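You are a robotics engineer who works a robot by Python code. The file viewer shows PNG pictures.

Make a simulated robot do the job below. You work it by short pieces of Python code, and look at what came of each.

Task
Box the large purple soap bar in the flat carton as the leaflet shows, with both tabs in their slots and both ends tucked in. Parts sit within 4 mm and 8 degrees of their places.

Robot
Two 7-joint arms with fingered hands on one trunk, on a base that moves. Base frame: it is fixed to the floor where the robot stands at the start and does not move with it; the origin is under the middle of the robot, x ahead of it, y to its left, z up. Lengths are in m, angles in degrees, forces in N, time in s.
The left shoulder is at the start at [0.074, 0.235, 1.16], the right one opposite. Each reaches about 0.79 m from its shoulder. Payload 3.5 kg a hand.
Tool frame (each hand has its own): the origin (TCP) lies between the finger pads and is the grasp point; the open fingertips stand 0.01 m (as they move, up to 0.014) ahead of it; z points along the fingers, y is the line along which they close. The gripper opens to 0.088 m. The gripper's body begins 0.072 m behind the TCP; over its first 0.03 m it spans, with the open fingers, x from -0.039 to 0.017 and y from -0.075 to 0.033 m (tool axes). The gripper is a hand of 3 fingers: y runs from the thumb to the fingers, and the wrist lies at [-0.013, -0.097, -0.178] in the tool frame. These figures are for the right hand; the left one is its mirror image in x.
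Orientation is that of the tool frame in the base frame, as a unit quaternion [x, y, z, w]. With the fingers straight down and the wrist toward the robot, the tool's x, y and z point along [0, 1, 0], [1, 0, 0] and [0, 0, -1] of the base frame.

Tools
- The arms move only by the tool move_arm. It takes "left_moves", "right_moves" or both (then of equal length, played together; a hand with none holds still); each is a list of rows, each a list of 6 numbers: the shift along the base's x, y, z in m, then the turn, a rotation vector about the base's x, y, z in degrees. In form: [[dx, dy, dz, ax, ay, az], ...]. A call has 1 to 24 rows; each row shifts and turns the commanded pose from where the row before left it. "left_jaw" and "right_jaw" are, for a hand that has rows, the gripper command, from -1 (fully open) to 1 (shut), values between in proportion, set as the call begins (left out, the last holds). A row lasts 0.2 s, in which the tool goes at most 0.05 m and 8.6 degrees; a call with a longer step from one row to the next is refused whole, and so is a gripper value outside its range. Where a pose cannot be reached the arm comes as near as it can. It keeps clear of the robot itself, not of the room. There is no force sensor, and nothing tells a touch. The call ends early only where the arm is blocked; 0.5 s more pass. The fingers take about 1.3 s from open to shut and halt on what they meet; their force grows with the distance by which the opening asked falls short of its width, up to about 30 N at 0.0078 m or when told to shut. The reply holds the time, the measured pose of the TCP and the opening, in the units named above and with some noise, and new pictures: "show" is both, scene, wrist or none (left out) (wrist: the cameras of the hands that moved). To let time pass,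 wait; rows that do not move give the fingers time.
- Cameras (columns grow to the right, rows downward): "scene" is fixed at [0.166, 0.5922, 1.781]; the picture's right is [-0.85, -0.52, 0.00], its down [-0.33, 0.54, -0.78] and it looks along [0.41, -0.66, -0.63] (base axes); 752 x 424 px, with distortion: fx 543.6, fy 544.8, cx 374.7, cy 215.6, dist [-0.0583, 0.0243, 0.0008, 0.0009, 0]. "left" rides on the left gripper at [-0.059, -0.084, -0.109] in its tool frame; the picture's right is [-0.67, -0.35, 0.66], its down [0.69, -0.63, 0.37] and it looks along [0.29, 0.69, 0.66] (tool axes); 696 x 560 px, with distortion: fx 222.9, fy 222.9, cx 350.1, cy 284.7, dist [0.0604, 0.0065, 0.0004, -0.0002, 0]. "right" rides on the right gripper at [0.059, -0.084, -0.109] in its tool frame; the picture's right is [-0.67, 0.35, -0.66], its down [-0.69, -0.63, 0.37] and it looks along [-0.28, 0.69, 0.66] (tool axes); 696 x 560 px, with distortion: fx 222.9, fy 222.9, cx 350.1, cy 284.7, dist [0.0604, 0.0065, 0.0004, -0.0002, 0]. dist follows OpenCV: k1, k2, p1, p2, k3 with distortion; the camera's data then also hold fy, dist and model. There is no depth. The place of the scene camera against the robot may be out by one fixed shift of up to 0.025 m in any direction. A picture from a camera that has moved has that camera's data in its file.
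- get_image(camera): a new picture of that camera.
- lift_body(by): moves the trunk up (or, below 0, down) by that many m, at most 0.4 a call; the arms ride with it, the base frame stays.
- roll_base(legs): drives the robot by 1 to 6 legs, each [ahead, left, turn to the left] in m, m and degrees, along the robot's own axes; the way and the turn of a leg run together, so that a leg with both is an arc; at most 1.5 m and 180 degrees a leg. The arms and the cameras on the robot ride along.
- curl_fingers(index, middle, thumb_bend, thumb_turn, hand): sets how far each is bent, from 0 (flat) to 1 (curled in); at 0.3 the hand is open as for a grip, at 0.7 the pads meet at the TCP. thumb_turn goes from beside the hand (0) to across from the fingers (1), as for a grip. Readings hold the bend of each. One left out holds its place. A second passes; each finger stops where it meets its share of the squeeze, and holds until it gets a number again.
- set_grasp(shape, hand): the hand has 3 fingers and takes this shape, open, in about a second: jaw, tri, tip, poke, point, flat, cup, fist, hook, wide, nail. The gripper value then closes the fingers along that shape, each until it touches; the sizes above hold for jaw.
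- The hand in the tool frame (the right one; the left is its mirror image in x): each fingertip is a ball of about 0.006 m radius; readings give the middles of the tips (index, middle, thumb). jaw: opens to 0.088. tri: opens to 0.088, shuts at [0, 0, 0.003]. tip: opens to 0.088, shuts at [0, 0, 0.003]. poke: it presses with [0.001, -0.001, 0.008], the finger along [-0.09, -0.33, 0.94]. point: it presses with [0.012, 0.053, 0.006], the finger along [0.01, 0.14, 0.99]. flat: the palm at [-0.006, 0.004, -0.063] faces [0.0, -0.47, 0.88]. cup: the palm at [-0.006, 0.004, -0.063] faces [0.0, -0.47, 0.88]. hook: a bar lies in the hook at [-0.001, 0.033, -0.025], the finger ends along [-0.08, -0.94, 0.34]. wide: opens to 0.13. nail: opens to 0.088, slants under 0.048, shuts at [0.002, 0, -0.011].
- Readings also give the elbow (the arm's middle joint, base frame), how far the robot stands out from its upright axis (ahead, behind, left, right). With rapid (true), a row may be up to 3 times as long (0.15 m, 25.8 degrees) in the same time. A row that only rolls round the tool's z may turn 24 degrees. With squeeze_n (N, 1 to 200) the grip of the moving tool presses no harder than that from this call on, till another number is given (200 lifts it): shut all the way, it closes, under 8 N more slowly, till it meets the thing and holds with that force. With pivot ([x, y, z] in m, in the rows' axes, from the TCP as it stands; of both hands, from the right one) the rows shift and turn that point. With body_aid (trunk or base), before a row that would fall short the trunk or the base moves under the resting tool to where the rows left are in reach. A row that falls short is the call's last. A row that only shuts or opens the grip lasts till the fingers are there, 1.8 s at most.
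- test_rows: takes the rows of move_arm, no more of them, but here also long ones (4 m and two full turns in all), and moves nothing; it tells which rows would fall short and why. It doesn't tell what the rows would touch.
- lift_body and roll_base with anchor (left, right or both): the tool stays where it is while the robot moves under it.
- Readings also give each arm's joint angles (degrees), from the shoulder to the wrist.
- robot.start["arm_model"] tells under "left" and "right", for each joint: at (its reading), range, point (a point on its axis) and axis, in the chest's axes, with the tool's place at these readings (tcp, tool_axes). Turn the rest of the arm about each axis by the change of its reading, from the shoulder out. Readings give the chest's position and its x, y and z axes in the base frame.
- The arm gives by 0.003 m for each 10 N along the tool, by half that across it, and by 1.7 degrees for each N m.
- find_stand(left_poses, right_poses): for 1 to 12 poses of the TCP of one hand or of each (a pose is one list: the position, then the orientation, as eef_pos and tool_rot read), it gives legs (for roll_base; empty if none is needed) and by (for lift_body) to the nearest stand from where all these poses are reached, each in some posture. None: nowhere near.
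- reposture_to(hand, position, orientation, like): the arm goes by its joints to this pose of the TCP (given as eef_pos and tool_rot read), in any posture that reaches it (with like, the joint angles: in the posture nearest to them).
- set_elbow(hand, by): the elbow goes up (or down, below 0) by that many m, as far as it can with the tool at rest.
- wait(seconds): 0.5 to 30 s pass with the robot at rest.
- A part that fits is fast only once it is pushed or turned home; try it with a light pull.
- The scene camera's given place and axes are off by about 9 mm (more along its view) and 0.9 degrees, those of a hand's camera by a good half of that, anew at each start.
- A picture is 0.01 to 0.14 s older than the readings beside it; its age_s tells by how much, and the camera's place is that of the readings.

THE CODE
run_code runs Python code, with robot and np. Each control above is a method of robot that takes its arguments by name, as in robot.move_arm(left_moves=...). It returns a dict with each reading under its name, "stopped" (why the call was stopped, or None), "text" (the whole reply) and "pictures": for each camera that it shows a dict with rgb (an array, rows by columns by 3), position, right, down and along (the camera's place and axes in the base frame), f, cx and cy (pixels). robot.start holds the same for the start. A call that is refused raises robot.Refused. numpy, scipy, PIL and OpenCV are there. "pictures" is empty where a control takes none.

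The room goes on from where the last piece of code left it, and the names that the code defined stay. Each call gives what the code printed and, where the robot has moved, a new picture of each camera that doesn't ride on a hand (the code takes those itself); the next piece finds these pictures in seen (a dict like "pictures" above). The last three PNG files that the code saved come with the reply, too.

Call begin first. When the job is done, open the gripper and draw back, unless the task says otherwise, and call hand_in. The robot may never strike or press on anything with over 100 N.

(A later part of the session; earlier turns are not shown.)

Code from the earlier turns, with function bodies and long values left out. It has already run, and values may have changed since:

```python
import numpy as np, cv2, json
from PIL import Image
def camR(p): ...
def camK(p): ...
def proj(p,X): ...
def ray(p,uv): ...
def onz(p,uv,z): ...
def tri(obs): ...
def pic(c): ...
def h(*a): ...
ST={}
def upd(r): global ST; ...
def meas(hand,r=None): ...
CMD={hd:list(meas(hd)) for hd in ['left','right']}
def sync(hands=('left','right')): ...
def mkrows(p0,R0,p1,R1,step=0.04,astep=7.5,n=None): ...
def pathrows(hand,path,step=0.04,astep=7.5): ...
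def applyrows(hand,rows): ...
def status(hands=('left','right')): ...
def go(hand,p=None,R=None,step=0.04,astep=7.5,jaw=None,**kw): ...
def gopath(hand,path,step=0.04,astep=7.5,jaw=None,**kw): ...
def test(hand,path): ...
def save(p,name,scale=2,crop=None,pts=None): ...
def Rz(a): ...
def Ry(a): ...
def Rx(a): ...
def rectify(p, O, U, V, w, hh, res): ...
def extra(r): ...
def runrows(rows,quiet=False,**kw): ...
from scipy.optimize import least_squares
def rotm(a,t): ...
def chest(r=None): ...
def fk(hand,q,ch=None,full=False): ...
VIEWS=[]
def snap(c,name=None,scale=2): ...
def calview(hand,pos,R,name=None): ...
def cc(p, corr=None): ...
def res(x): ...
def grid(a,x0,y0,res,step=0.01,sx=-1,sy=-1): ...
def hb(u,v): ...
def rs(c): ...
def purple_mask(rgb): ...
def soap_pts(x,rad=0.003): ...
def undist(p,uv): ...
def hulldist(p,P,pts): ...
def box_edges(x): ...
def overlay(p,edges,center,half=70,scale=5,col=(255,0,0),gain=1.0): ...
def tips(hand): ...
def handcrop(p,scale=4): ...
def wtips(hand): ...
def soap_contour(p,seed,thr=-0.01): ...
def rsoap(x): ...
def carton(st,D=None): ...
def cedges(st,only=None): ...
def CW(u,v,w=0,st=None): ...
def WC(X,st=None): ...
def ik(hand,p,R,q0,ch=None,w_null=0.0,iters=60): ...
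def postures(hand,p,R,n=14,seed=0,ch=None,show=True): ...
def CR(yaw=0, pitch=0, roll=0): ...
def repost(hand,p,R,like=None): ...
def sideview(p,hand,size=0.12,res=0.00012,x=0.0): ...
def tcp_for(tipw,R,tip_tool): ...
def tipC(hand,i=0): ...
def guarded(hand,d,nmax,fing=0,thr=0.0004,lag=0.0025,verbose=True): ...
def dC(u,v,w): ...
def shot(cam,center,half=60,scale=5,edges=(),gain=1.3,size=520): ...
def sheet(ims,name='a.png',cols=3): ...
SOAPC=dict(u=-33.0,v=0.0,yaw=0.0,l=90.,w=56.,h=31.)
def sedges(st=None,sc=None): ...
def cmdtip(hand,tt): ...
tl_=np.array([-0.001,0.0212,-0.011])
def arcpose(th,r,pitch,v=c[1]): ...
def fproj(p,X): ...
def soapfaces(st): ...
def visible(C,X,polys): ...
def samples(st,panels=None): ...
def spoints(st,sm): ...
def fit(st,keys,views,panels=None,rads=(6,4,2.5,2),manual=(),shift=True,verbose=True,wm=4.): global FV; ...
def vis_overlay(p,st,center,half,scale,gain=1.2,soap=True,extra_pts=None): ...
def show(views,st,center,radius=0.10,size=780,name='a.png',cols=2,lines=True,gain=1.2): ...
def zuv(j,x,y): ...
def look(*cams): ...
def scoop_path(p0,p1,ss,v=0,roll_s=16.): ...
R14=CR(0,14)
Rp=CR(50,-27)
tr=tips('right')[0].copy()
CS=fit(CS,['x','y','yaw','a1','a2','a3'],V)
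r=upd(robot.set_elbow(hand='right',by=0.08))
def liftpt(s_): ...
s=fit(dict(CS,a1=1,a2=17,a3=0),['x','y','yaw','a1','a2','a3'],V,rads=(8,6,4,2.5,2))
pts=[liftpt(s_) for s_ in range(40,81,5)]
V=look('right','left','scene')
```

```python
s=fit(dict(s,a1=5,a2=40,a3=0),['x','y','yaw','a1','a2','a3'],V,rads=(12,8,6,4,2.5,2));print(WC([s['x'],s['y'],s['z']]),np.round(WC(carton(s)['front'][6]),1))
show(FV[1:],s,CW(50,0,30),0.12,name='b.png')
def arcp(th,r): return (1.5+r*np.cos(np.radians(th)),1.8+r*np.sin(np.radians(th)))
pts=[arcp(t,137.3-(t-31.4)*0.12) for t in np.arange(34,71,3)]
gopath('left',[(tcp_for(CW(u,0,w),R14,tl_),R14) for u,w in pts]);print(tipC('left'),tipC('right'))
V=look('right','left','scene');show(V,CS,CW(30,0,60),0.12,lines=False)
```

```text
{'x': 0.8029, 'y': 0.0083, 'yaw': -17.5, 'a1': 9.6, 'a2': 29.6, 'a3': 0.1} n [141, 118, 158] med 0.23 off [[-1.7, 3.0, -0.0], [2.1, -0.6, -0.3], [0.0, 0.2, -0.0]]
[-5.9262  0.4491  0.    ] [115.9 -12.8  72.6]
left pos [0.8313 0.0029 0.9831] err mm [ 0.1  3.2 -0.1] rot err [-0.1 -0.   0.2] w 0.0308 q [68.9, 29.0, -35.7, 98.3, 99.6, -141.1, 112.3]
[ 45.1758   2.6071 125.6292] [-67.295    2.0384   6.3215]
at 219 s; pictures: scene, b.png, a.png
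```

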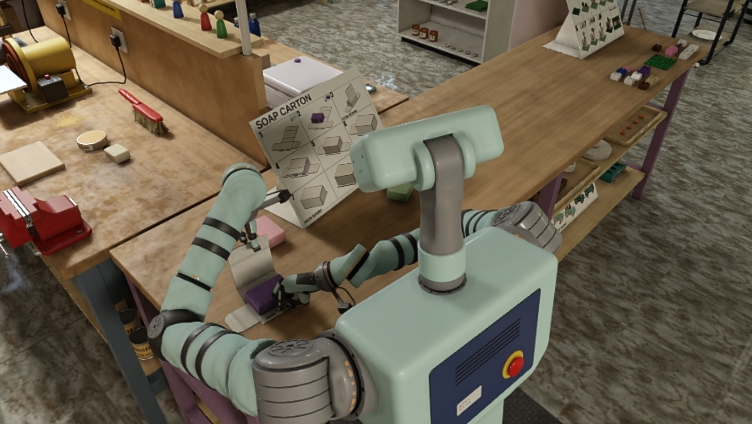

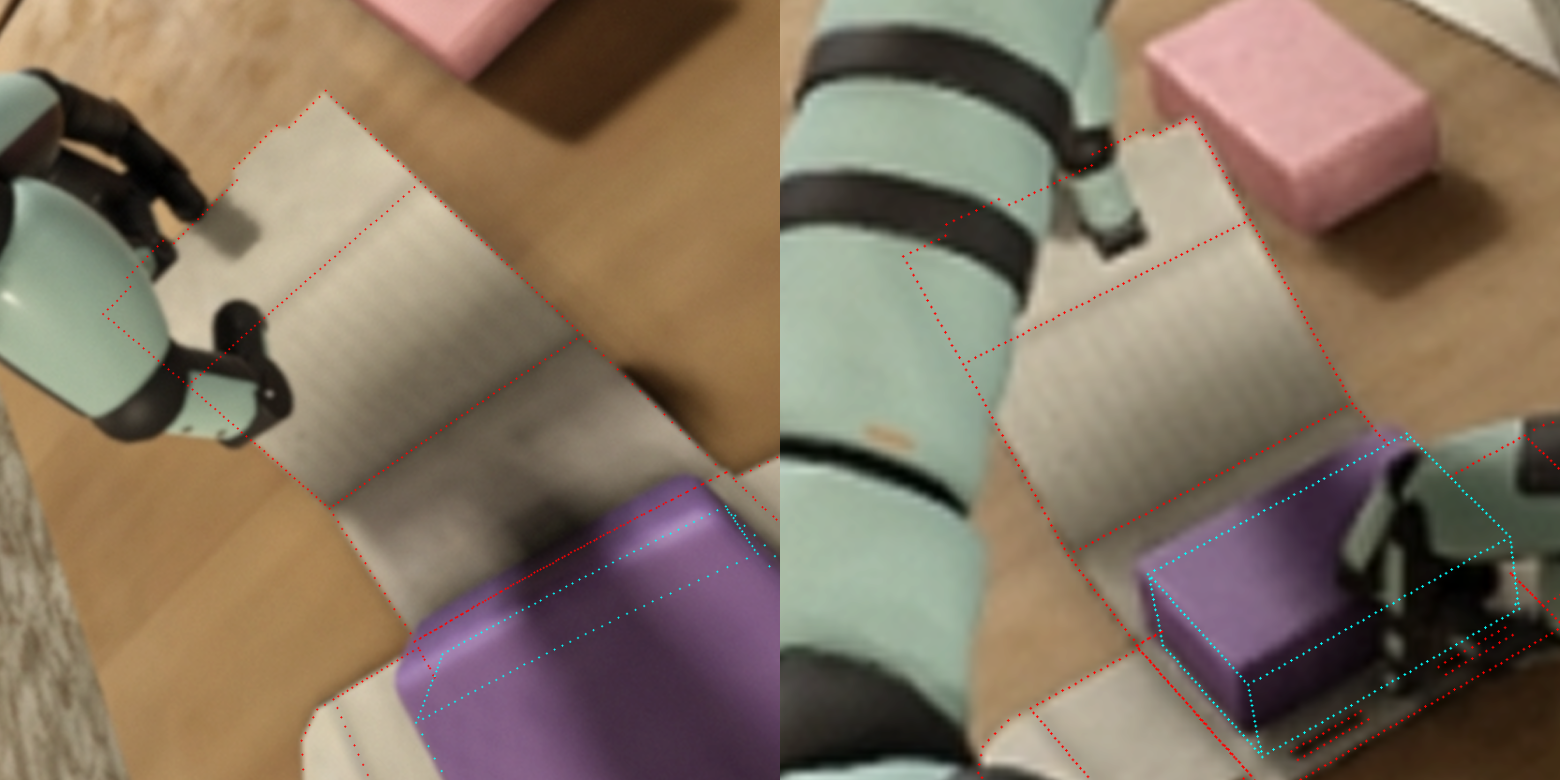

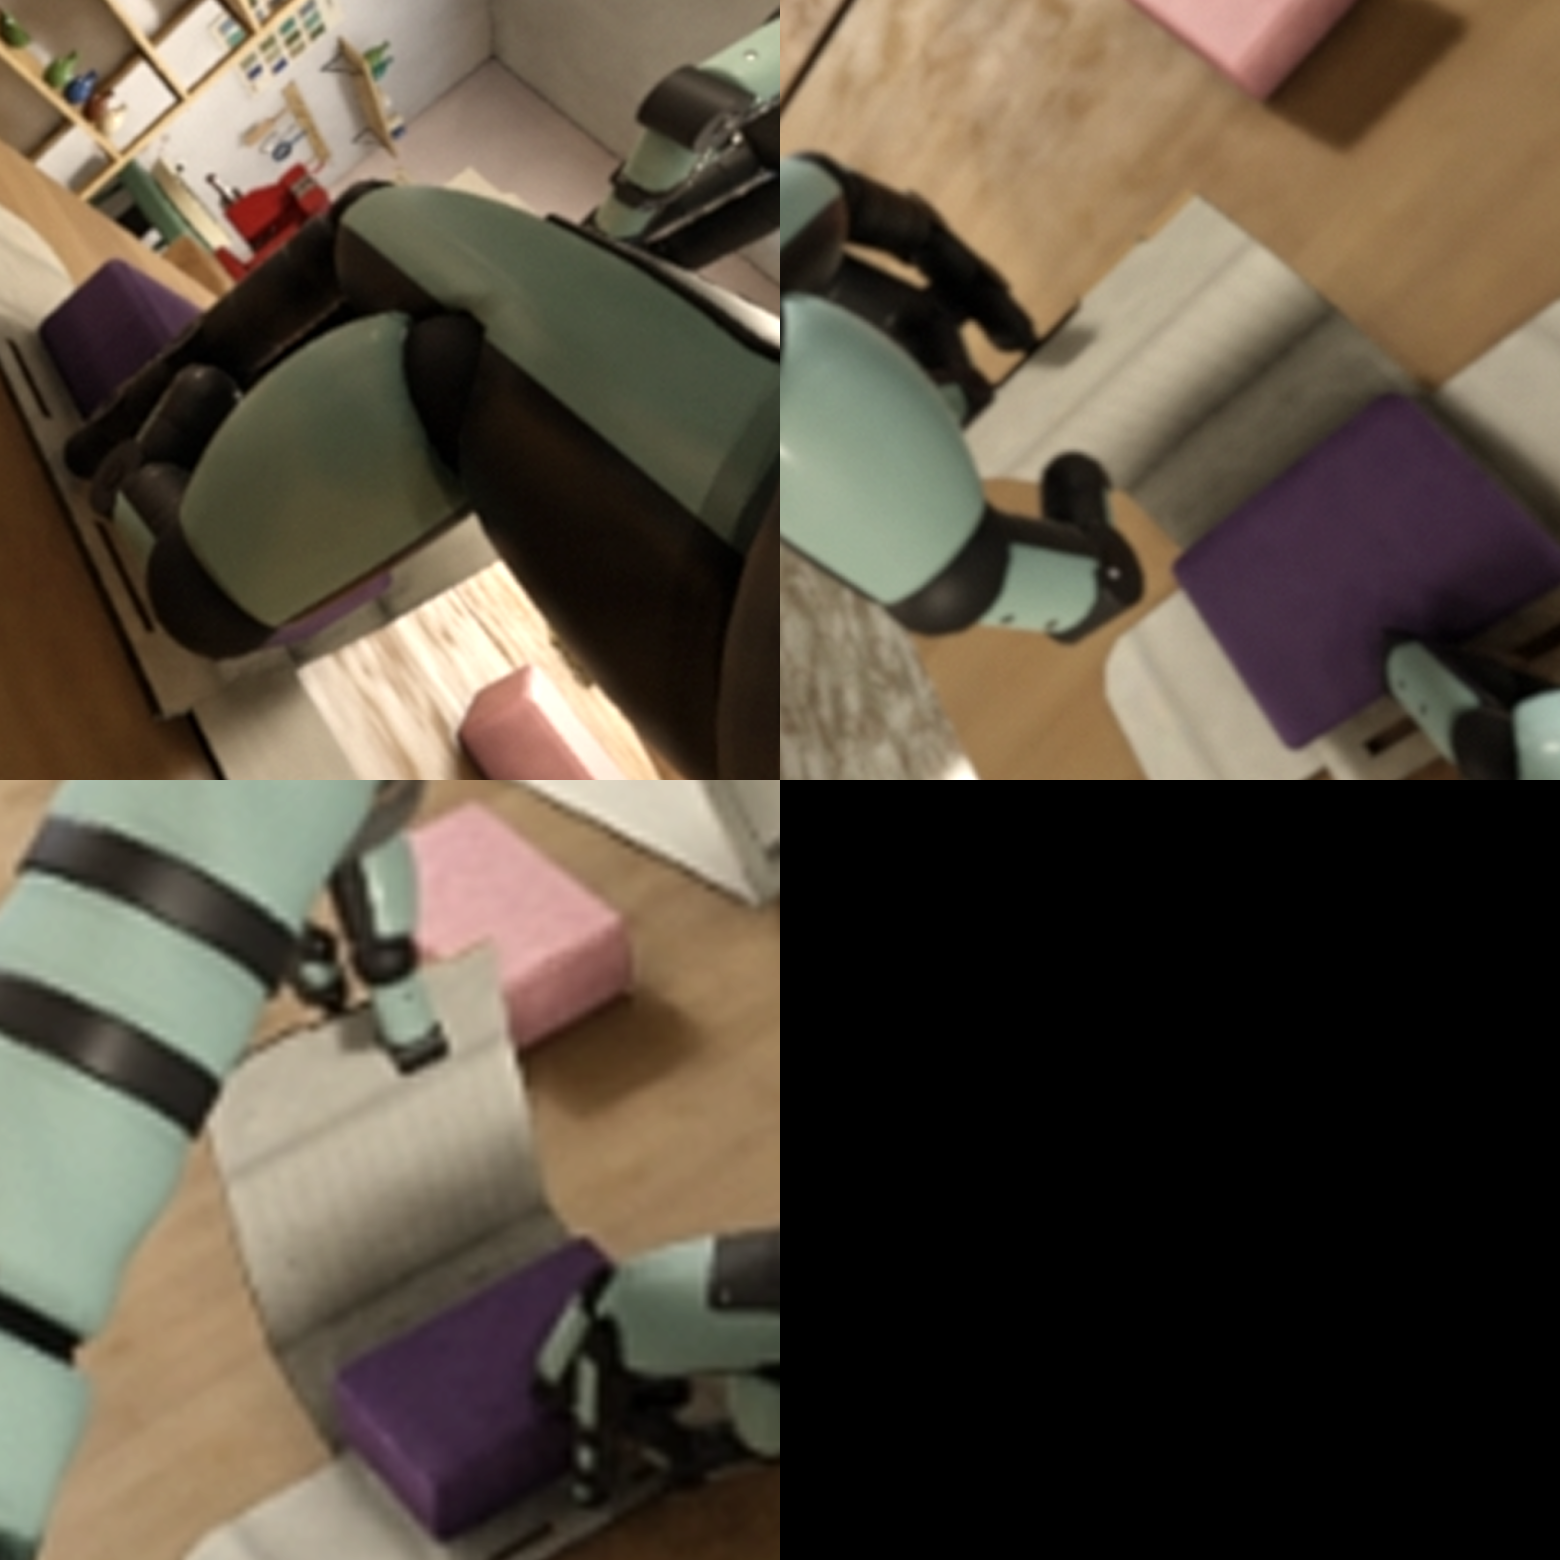

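```python
CS=dict(s)
gopath('right',[(CMD['right'][0]+dC(-5,0,6),None),(CMD['right'][0]+dC(-25,-10,30),None)],step=0.008)
gopath('right',[(CW(-70,-100,60),CR(55,-25)),(CW(-5,-105,40),CR(60,-22))],step=0.025)
print(ST['right_elbow'],tipC('left'))
V=look('right','left','scene');save(V[0],'b.png')
s=fit(dict(CS,a1=35,a2=45,a3=5),['x','y','yaw'],V,panels=['base','slot1','slot-1','lflap','rflap','ltongue','rtongue'],rads=(8,6,4,2.5,2))
print(WC([s['x'],s['y'],s['z']]))
def side(p,st,v,u0=-110,u1=130,w0=-20,w1=160,res=0.2,mirror=False,gr=True):
    R=Rz(st['yaw']);a=rectify(p,CW(u0,v,w1,st),R.apply([1,0,0]),[0,0,-1],(u1-u0)/1000,(w1-w0)/1000,res/1000)
    a=np.clip(255*(a/255.)**0.8,0,255).astype(np.uint8)
    return grid(a,u0/1000,w1/1000,res/1000,sx=1) if gr else a
Image.fromarray(side(FV[0],s,-51)).save('a.png')
```

```text
right pos [0.7158 0.0227 0.8986] err mm [1.4 0.4 0.4] rot err [ 0.2  0.  -0.1] w 0.0 q [50.8, 37.7, -63.5, 126.5, 27.1, -61.6, 67.2]
right pos [ 0.7663 -0.0927  0.9015] err mm [-0.2 -2.3 -0.8] rot err [ 0.2 -0.  -0.2] w 0.0 q [72.4, 59.0, -78.7, 111.3, 58.2, -20.6, 31.9]
[0.4623, -0.3987, 1.1121] [ 51.0628   2.2788 126.5213]
{'x': 0.802, 'y': 0.0084, 'yaw': -17.5} n [90, 114, 168] med 0.21 off [[-0.5, 0.0, -0.4], [1.4, -0.1, -0.1], [0.0, 0.1, 0.1]]
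[-0.907  -0.1314  0.    ]
at 223 s; pictures: scene, b.png, a.png
```

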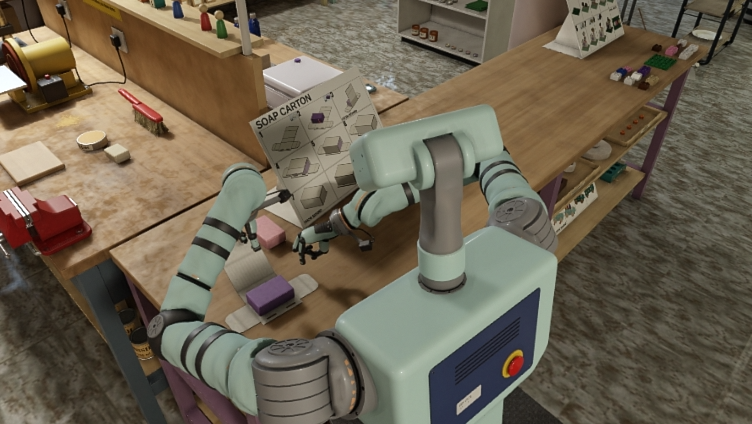

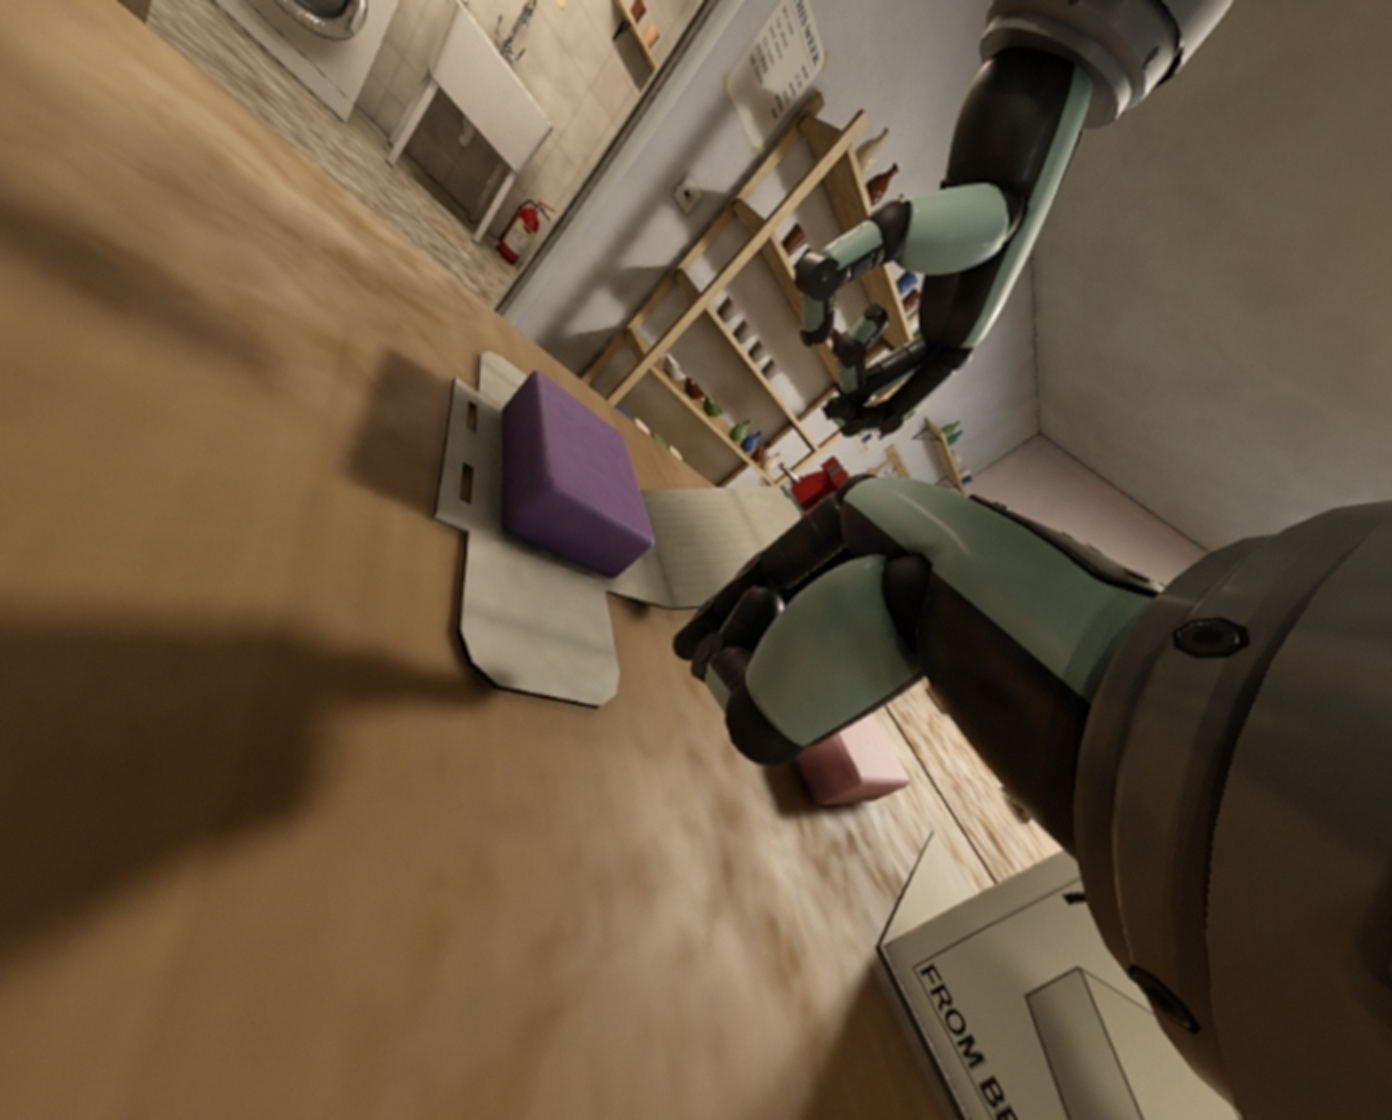

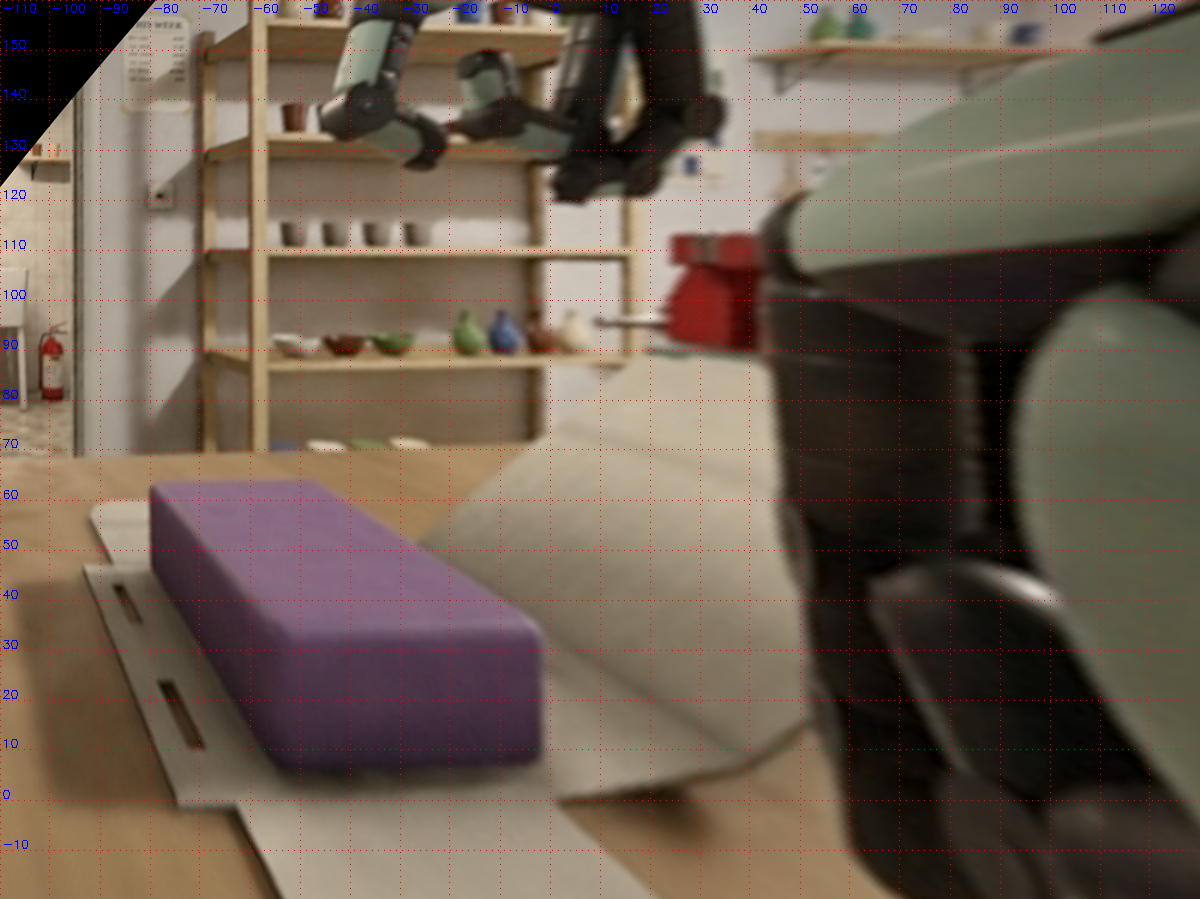

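```python
CS=dict(s)
def campose(hand,cpos,R):
    off=np.array([-0.059 if hand=='left' else 0.059,-0.084,-0.109]);return np.array(cpos)-R.apply(off)
Rv=CR(-55,-15)
print(WC(campose('left',CW(10,200,100),Rv)))
gopath('left',[(CW(50,90,150),CR(-20,0)),(CW(110,150,70),CR(-45,-10)),(campose('left',CW(10,210,105),Rv),Rv)])
print(ST['left_elbow'])
V=look('right','left','scene');save(V[1],'b.png')
s=fit(dict(CS,a1=11,a2=25,a3=10),['x','y','yaw'],V,panels=['base','slot1','slot-1','lflap','rflap','ltongue','rtongue'],rads=(8,6,4,2.5,2))
Image.fromarray(side(FV[1],s,51,u0=-90,u1=150,w1=110)).save('a.png')
```

```text
[121.05   144.2675  16.4549]
left pos [0.9648 0.1201 0.8853] err mm [0.9 1.  1.5] rot err [-0.4  0.2  0. ] w 0.0313 q [43.3, 26.7, 4.8, 76.5, 91.2, -93.1, -19.5]
[0.6739, 0.346, 0.9425]
{'x': 0.8023, 'y': 0.0079, 'yaw': -17.5} n [82, 21, 125] med 0.23 off [[-0.6, -0.2, 0.5], [3.0, 0.2, -0.3], [0.2, -0.0, 0.3]]
at 226 s; pictures: scene, b.png, a.png
```

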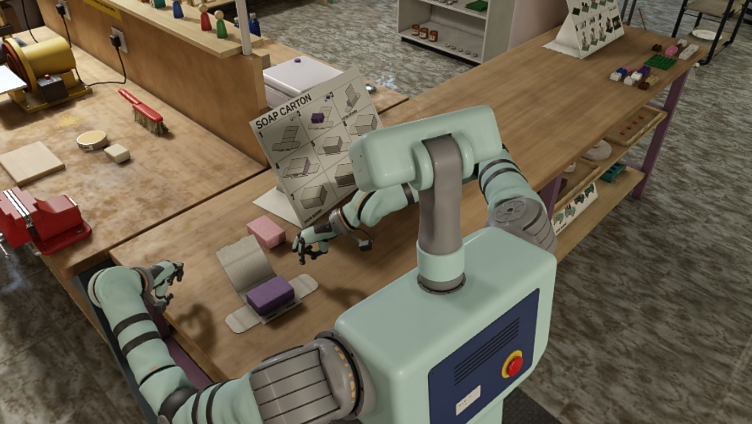

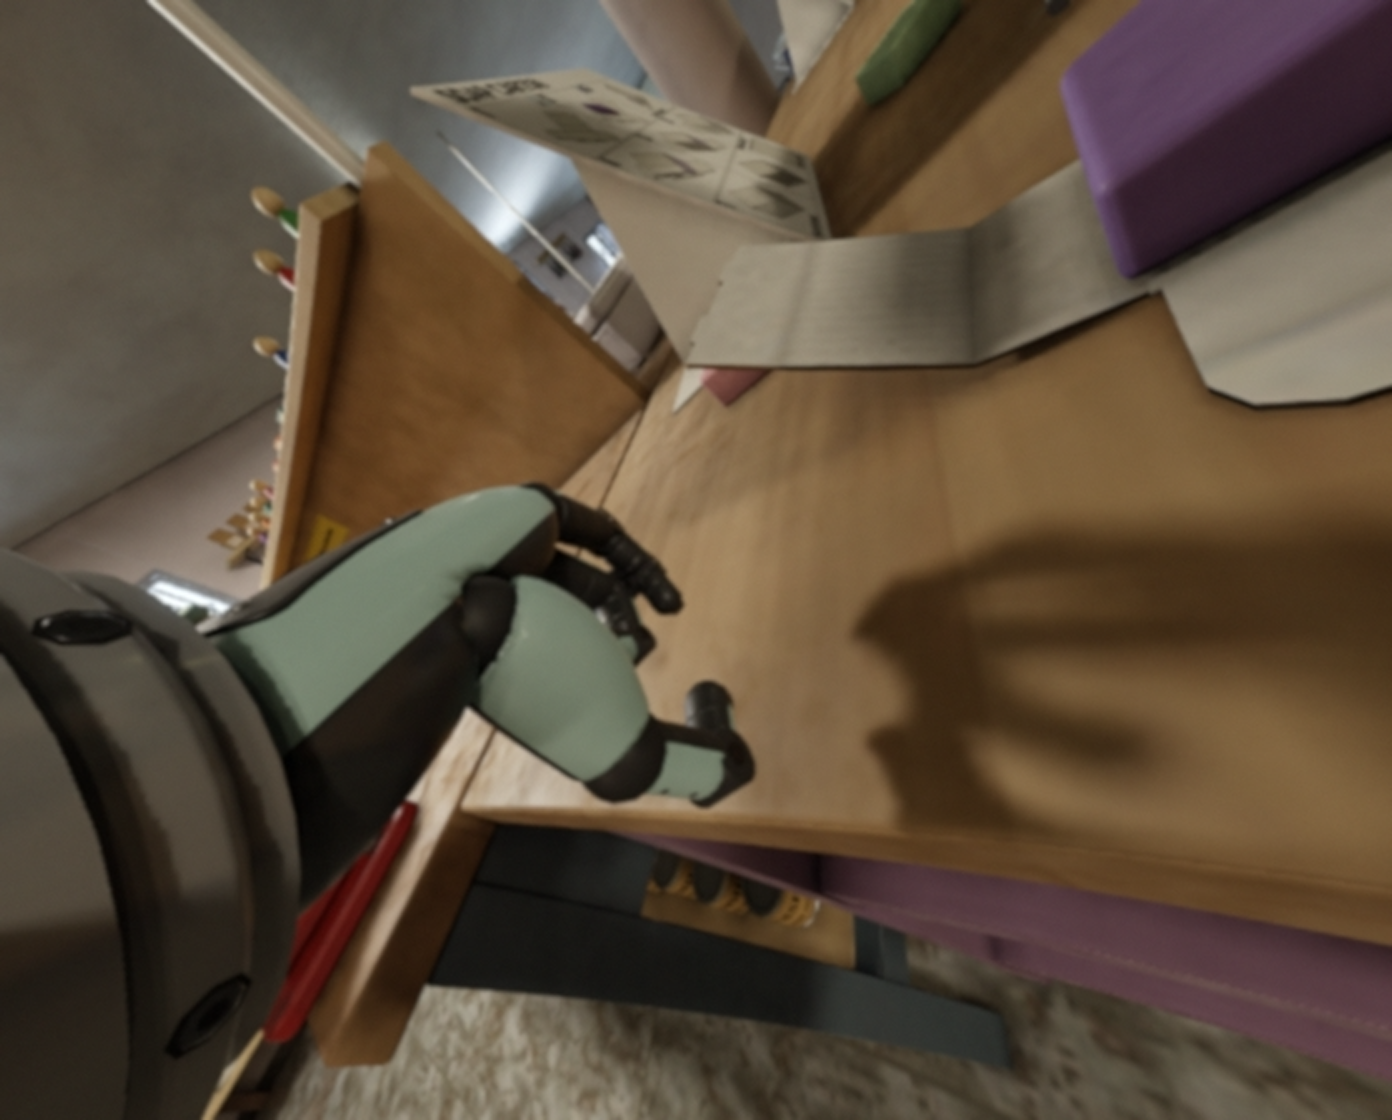

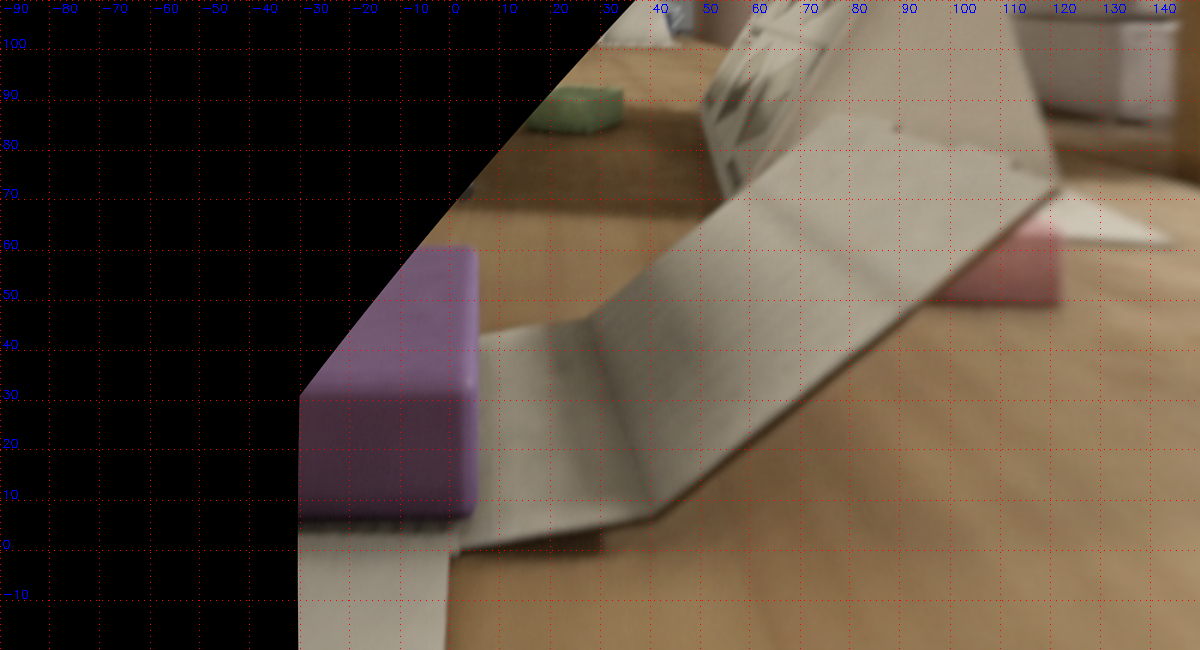

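```python
CS=dict(s,a1=9,a2=29,a3=2)
SOAPC['u']=-24
Vold=[cc(p) for p in VIEWS[-9:-6]]
so=fit(dict(CS,a1=38,a2=45,a3=0),['a1','a2','a3'],Vold,rads=(12,8,6,4,2.5,2));show(FV[1:],so,CW(30,0,60),0.12,name='b.png')
upd(robot.set_grasp(shape='jaw',hand='left'))
gopath('left',[(CW(60,140,90),CR(-40,0)),(CW(-24,70,80),CR(-10,0))],jaw=-0.8)
V=look('right','left','scene');CS=fit(CS,['x','y','yaw','a1','a2','a3'],V)
def fitsoap(views,st,keys=('u','v','yaw'),rad=0.003):
    seed=CW(SOAPC['u'],SOAPC['v'],28,st);cs=[]
    for p in views:
        try: cs.append(soap_contour(p,seed))
        except Exception as e: cs.append(None)
    def f(x):
        sc=dict(SOAPC,**dict(zip(keys,x)))
        P=soap_pts(np.r_[CW(sc['u'],sc['v'],0,st)[:2],st['yaw']+sc['yaw'],sc['l']/1000,sc['w']/1000,sc['h']/1000,st['z']],rad)
        return np.concatenate([hulldist(p,P,c) for p,c in zip(views,cs) if c is not None])
    r=least_squares(f,[SOAPC[k] for k in keys],loss='cauchy',f_scale=0.5)
    out=dict(SOAPC,**{k:round(float(v),2) for k,v in zip(keys,r.x)});print(out,np.median(abs(r.fun)));return out
fitsoap(FV,CS);SOAPC=fitsoap(FV,CS,('u','v','yaw','l','w','h'))
show(FV,CS,CW(-20,0,15),0.09)
```

```text
{'a1': 47.3, 'a2': 29.2, 'a3': 20.8} n [130, 169, 180] med 0.28 off [[-2.2, 2.2, -0.3], [0.1, 0.2, 0.1], [-1.1, -0.4, 0.1]]
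left pos [0.8006 0.0856 0.9431] err mm [0.1 3.8 0.8] rot err [0.1 0.1 0.1] w 0.0796 q [42.4, 33.3, -23.5, 126.4, 78.0, -132.8, 91.0]
{'x': 0.8022, 'y': 0.0081, 'yaw': -17.4, 'a1': 9.3, 'a2': 30.0, 'a3': 1.2} n [145, 254, 218] med 0.23 off [[-0.9, -0.0, 0.6], [1.0, 0.1, -0.4], [0.0, -0.1, 0.1]]
{'u': -24.08, 'v': -0.63, 'yaw': -0.21, 'l': 90.0, 'w': 56.0, 'h': 31.0} 0.6315734783803968
{'u': -23.02, 'v': 0.81, 'yaw': -0.14, 'l': 92.87, 'w': 58.53, 'h': 31.0} 0.35497521096801954
at 229 s; pictures: scene, b.png, a.png
```

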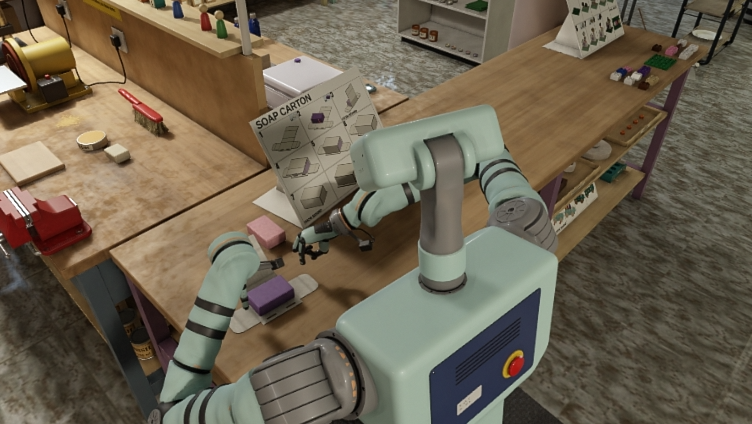

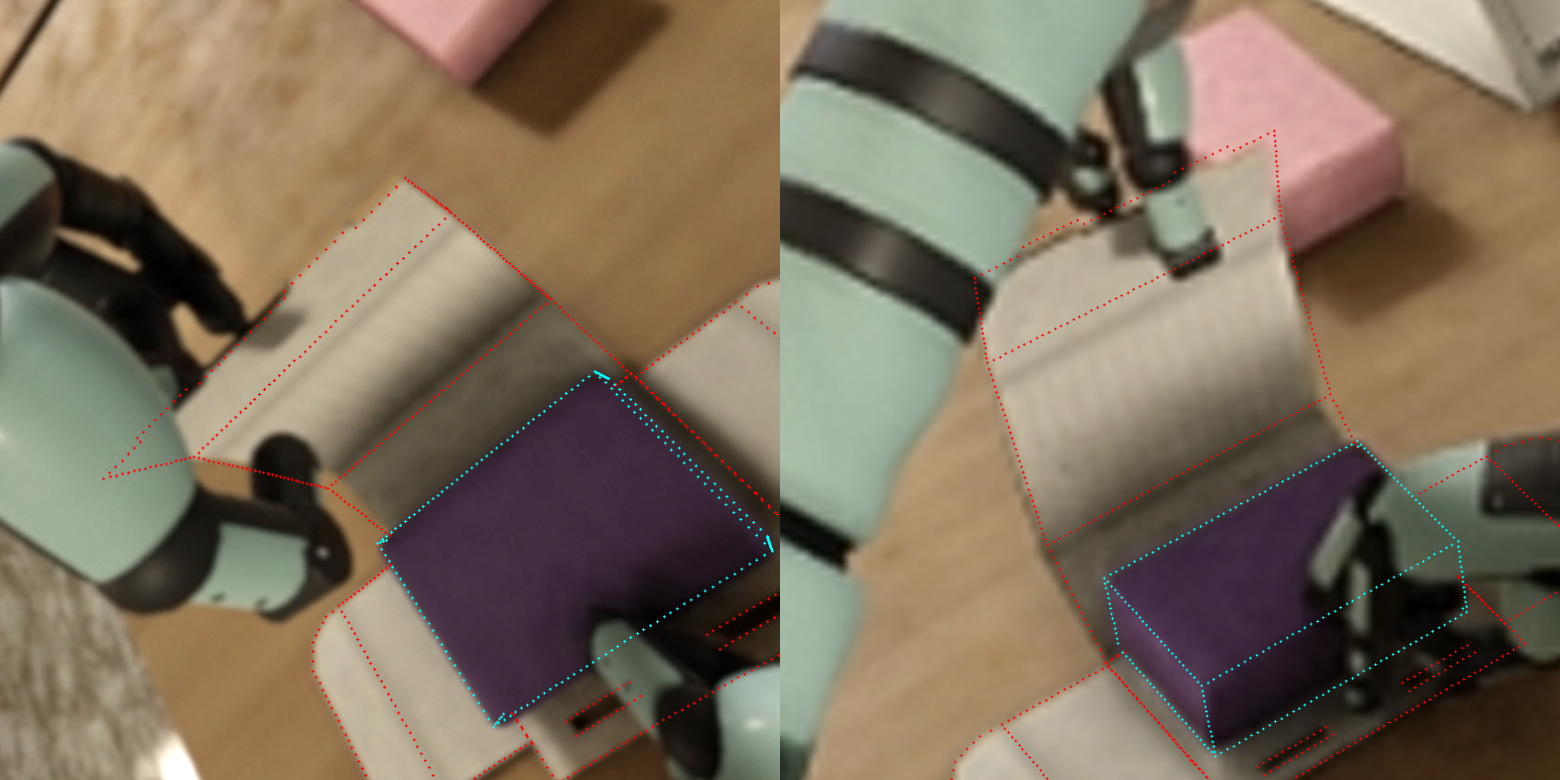

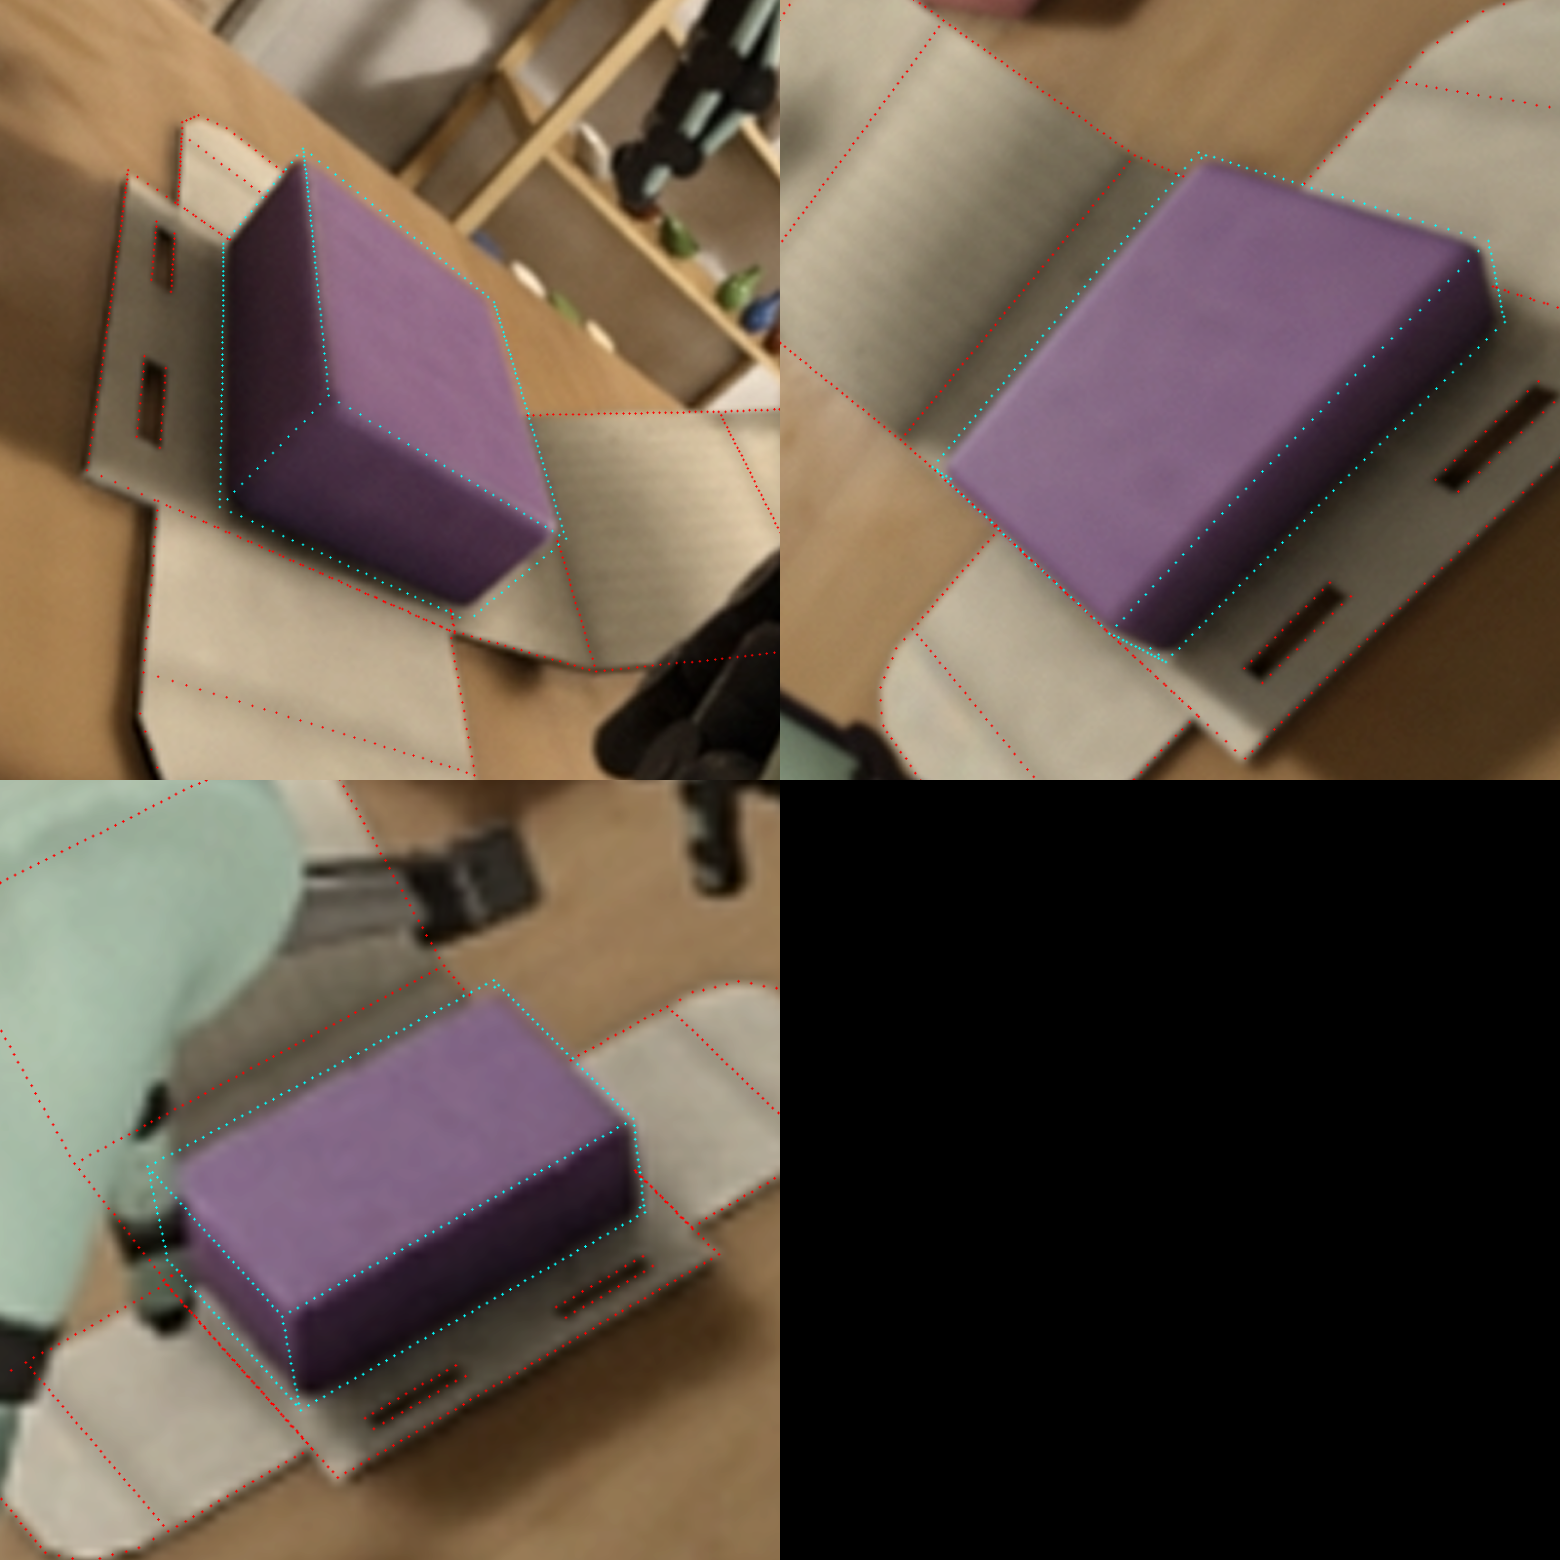

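```python
SOAPC.update(u=-23.6,v=0.0,yaw=0,l=91.,w=56.,h=30.5)
def settle(hand,target,n=2,tol=0.0007,axes=(1,1,1)):
    # correct the standing offset between command and reading
    for i in range(n):
        e=(np.array(target)-meas(hand)[0])*np.array(axes)
        if np.linalg.norm(e)<tol: break
        go(hand,CMD[hand][0]+e*0.8,quiet=True)
go('left',CW(-24,-3,60),CR(0,0))
go('left',CW(-24,-3,19),step=0.012)
print(WC(meas('left')[0]))
upd(robot.move_arm(left_moves=[[0]*6],left_jaw=1,squeeze_n=12));print(ST['left_width'],np.round(WC(wtips('left')),1))
go('left',CMD['left'][0]+dC(0,0,6),step=0.003)
go('left',CMD['left'][0]+dC(-8.8,0,0),step=0.003)
go('left',CMD['left'][0]+dC(0,0,-6),step=0.002)
print(WC(meas('left')[0]))
upd(robot.move_arm(left_moves=[[0]*6],left_jaw=-0.75))
gopath('left',[(CMD['left'][0]+dC(0,0,45),None),(CW(-24,70,80),CR(-10,0))],step=0.02)
V=look('right','left','scene');CS=fit(CS,['x','y','yaw','a1','a2','a3'],V)
SOAPC['u']=-32.4;SOAPC=fitsoap(FV,CS);show(FV,CS,CW(-20,0,15),0.09)
```

```text
left pos [0.7773 0.0153 0.9217] err mm [-1.1  2.8 -0.6] rot err [-0.3  0.   0.3] w 0.0796 q [47.4, 20.9, -35.2, 119.5, 71.1, -144.3, 111.9]
left pos [0.7761 0.0151 0.8812] err mm [-2.3  2.6 -0.1] rot err [-0.1  0.1  0.3] w 0.0796 q [44.3, 23.4, -39.7, 117.6, 60.7, -131.6, 105.7]
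[-26.9429  -1.1553  18.9   ]
0.0561 [[  7.8  -7.3  14.5]
 [  8.5   8.1  16.3]
 [-58.3  -1.5  15.2]]
left pos [0.7777 0.0151 0.8878] err mm [-0.7  2.6  0.5] rot err [-0.1  0.2  0.3] w 0.0541 q [44.7, 23.0, -38.9, 117.9, 62.1, -133.3, 106.3]
left pos [0.7702 0.0178 0.8883] err mm [0.2 2.7 1. ] rot err [-0.2  0.1  0.3] w 0.0541 q [43.7, 22.6, -38.9, 119.7, 62.6, -135.5, 107.8]
left pos [0.7694 0.0193 0.8815] err mm [-0.6  4.2  0.2] rot err [-0.1  0.1  0.3] w 0.0541 q [43.2, 23.0, -39.7, 119.4, 61.2, -133.7, 107.0]
[-34.5928   0.8471  19.2   ]
left pos [0.8007 0.0847 0.9433] err mm [0.5 2.6 1. ] rot err [-0.3 -0.  -0.1] w 0.0778 q [41.7, 32.2, -22.6, 126.7, 77.7, -133.5, 90.3]
{'x': 0.8024, 'y': 0.0084, 'yaw': -17.7, 'a1': 9.5, 'a2': 29.8, 'a3': 1.4} n [140, 239, 192] med 0.22 off [[-0.7, 0.4, 0.7], [2.9, -0.7, -0.6], [0.2, 0.1, 0.2]]
{'u': -33.64, 'v': 0.21, 'yaw': 0.33, 'l': 91.0, 'w': 56.0, 'h': 30.5} 0.4894137537238454
at 239 s; pictures: scene, a.png
```

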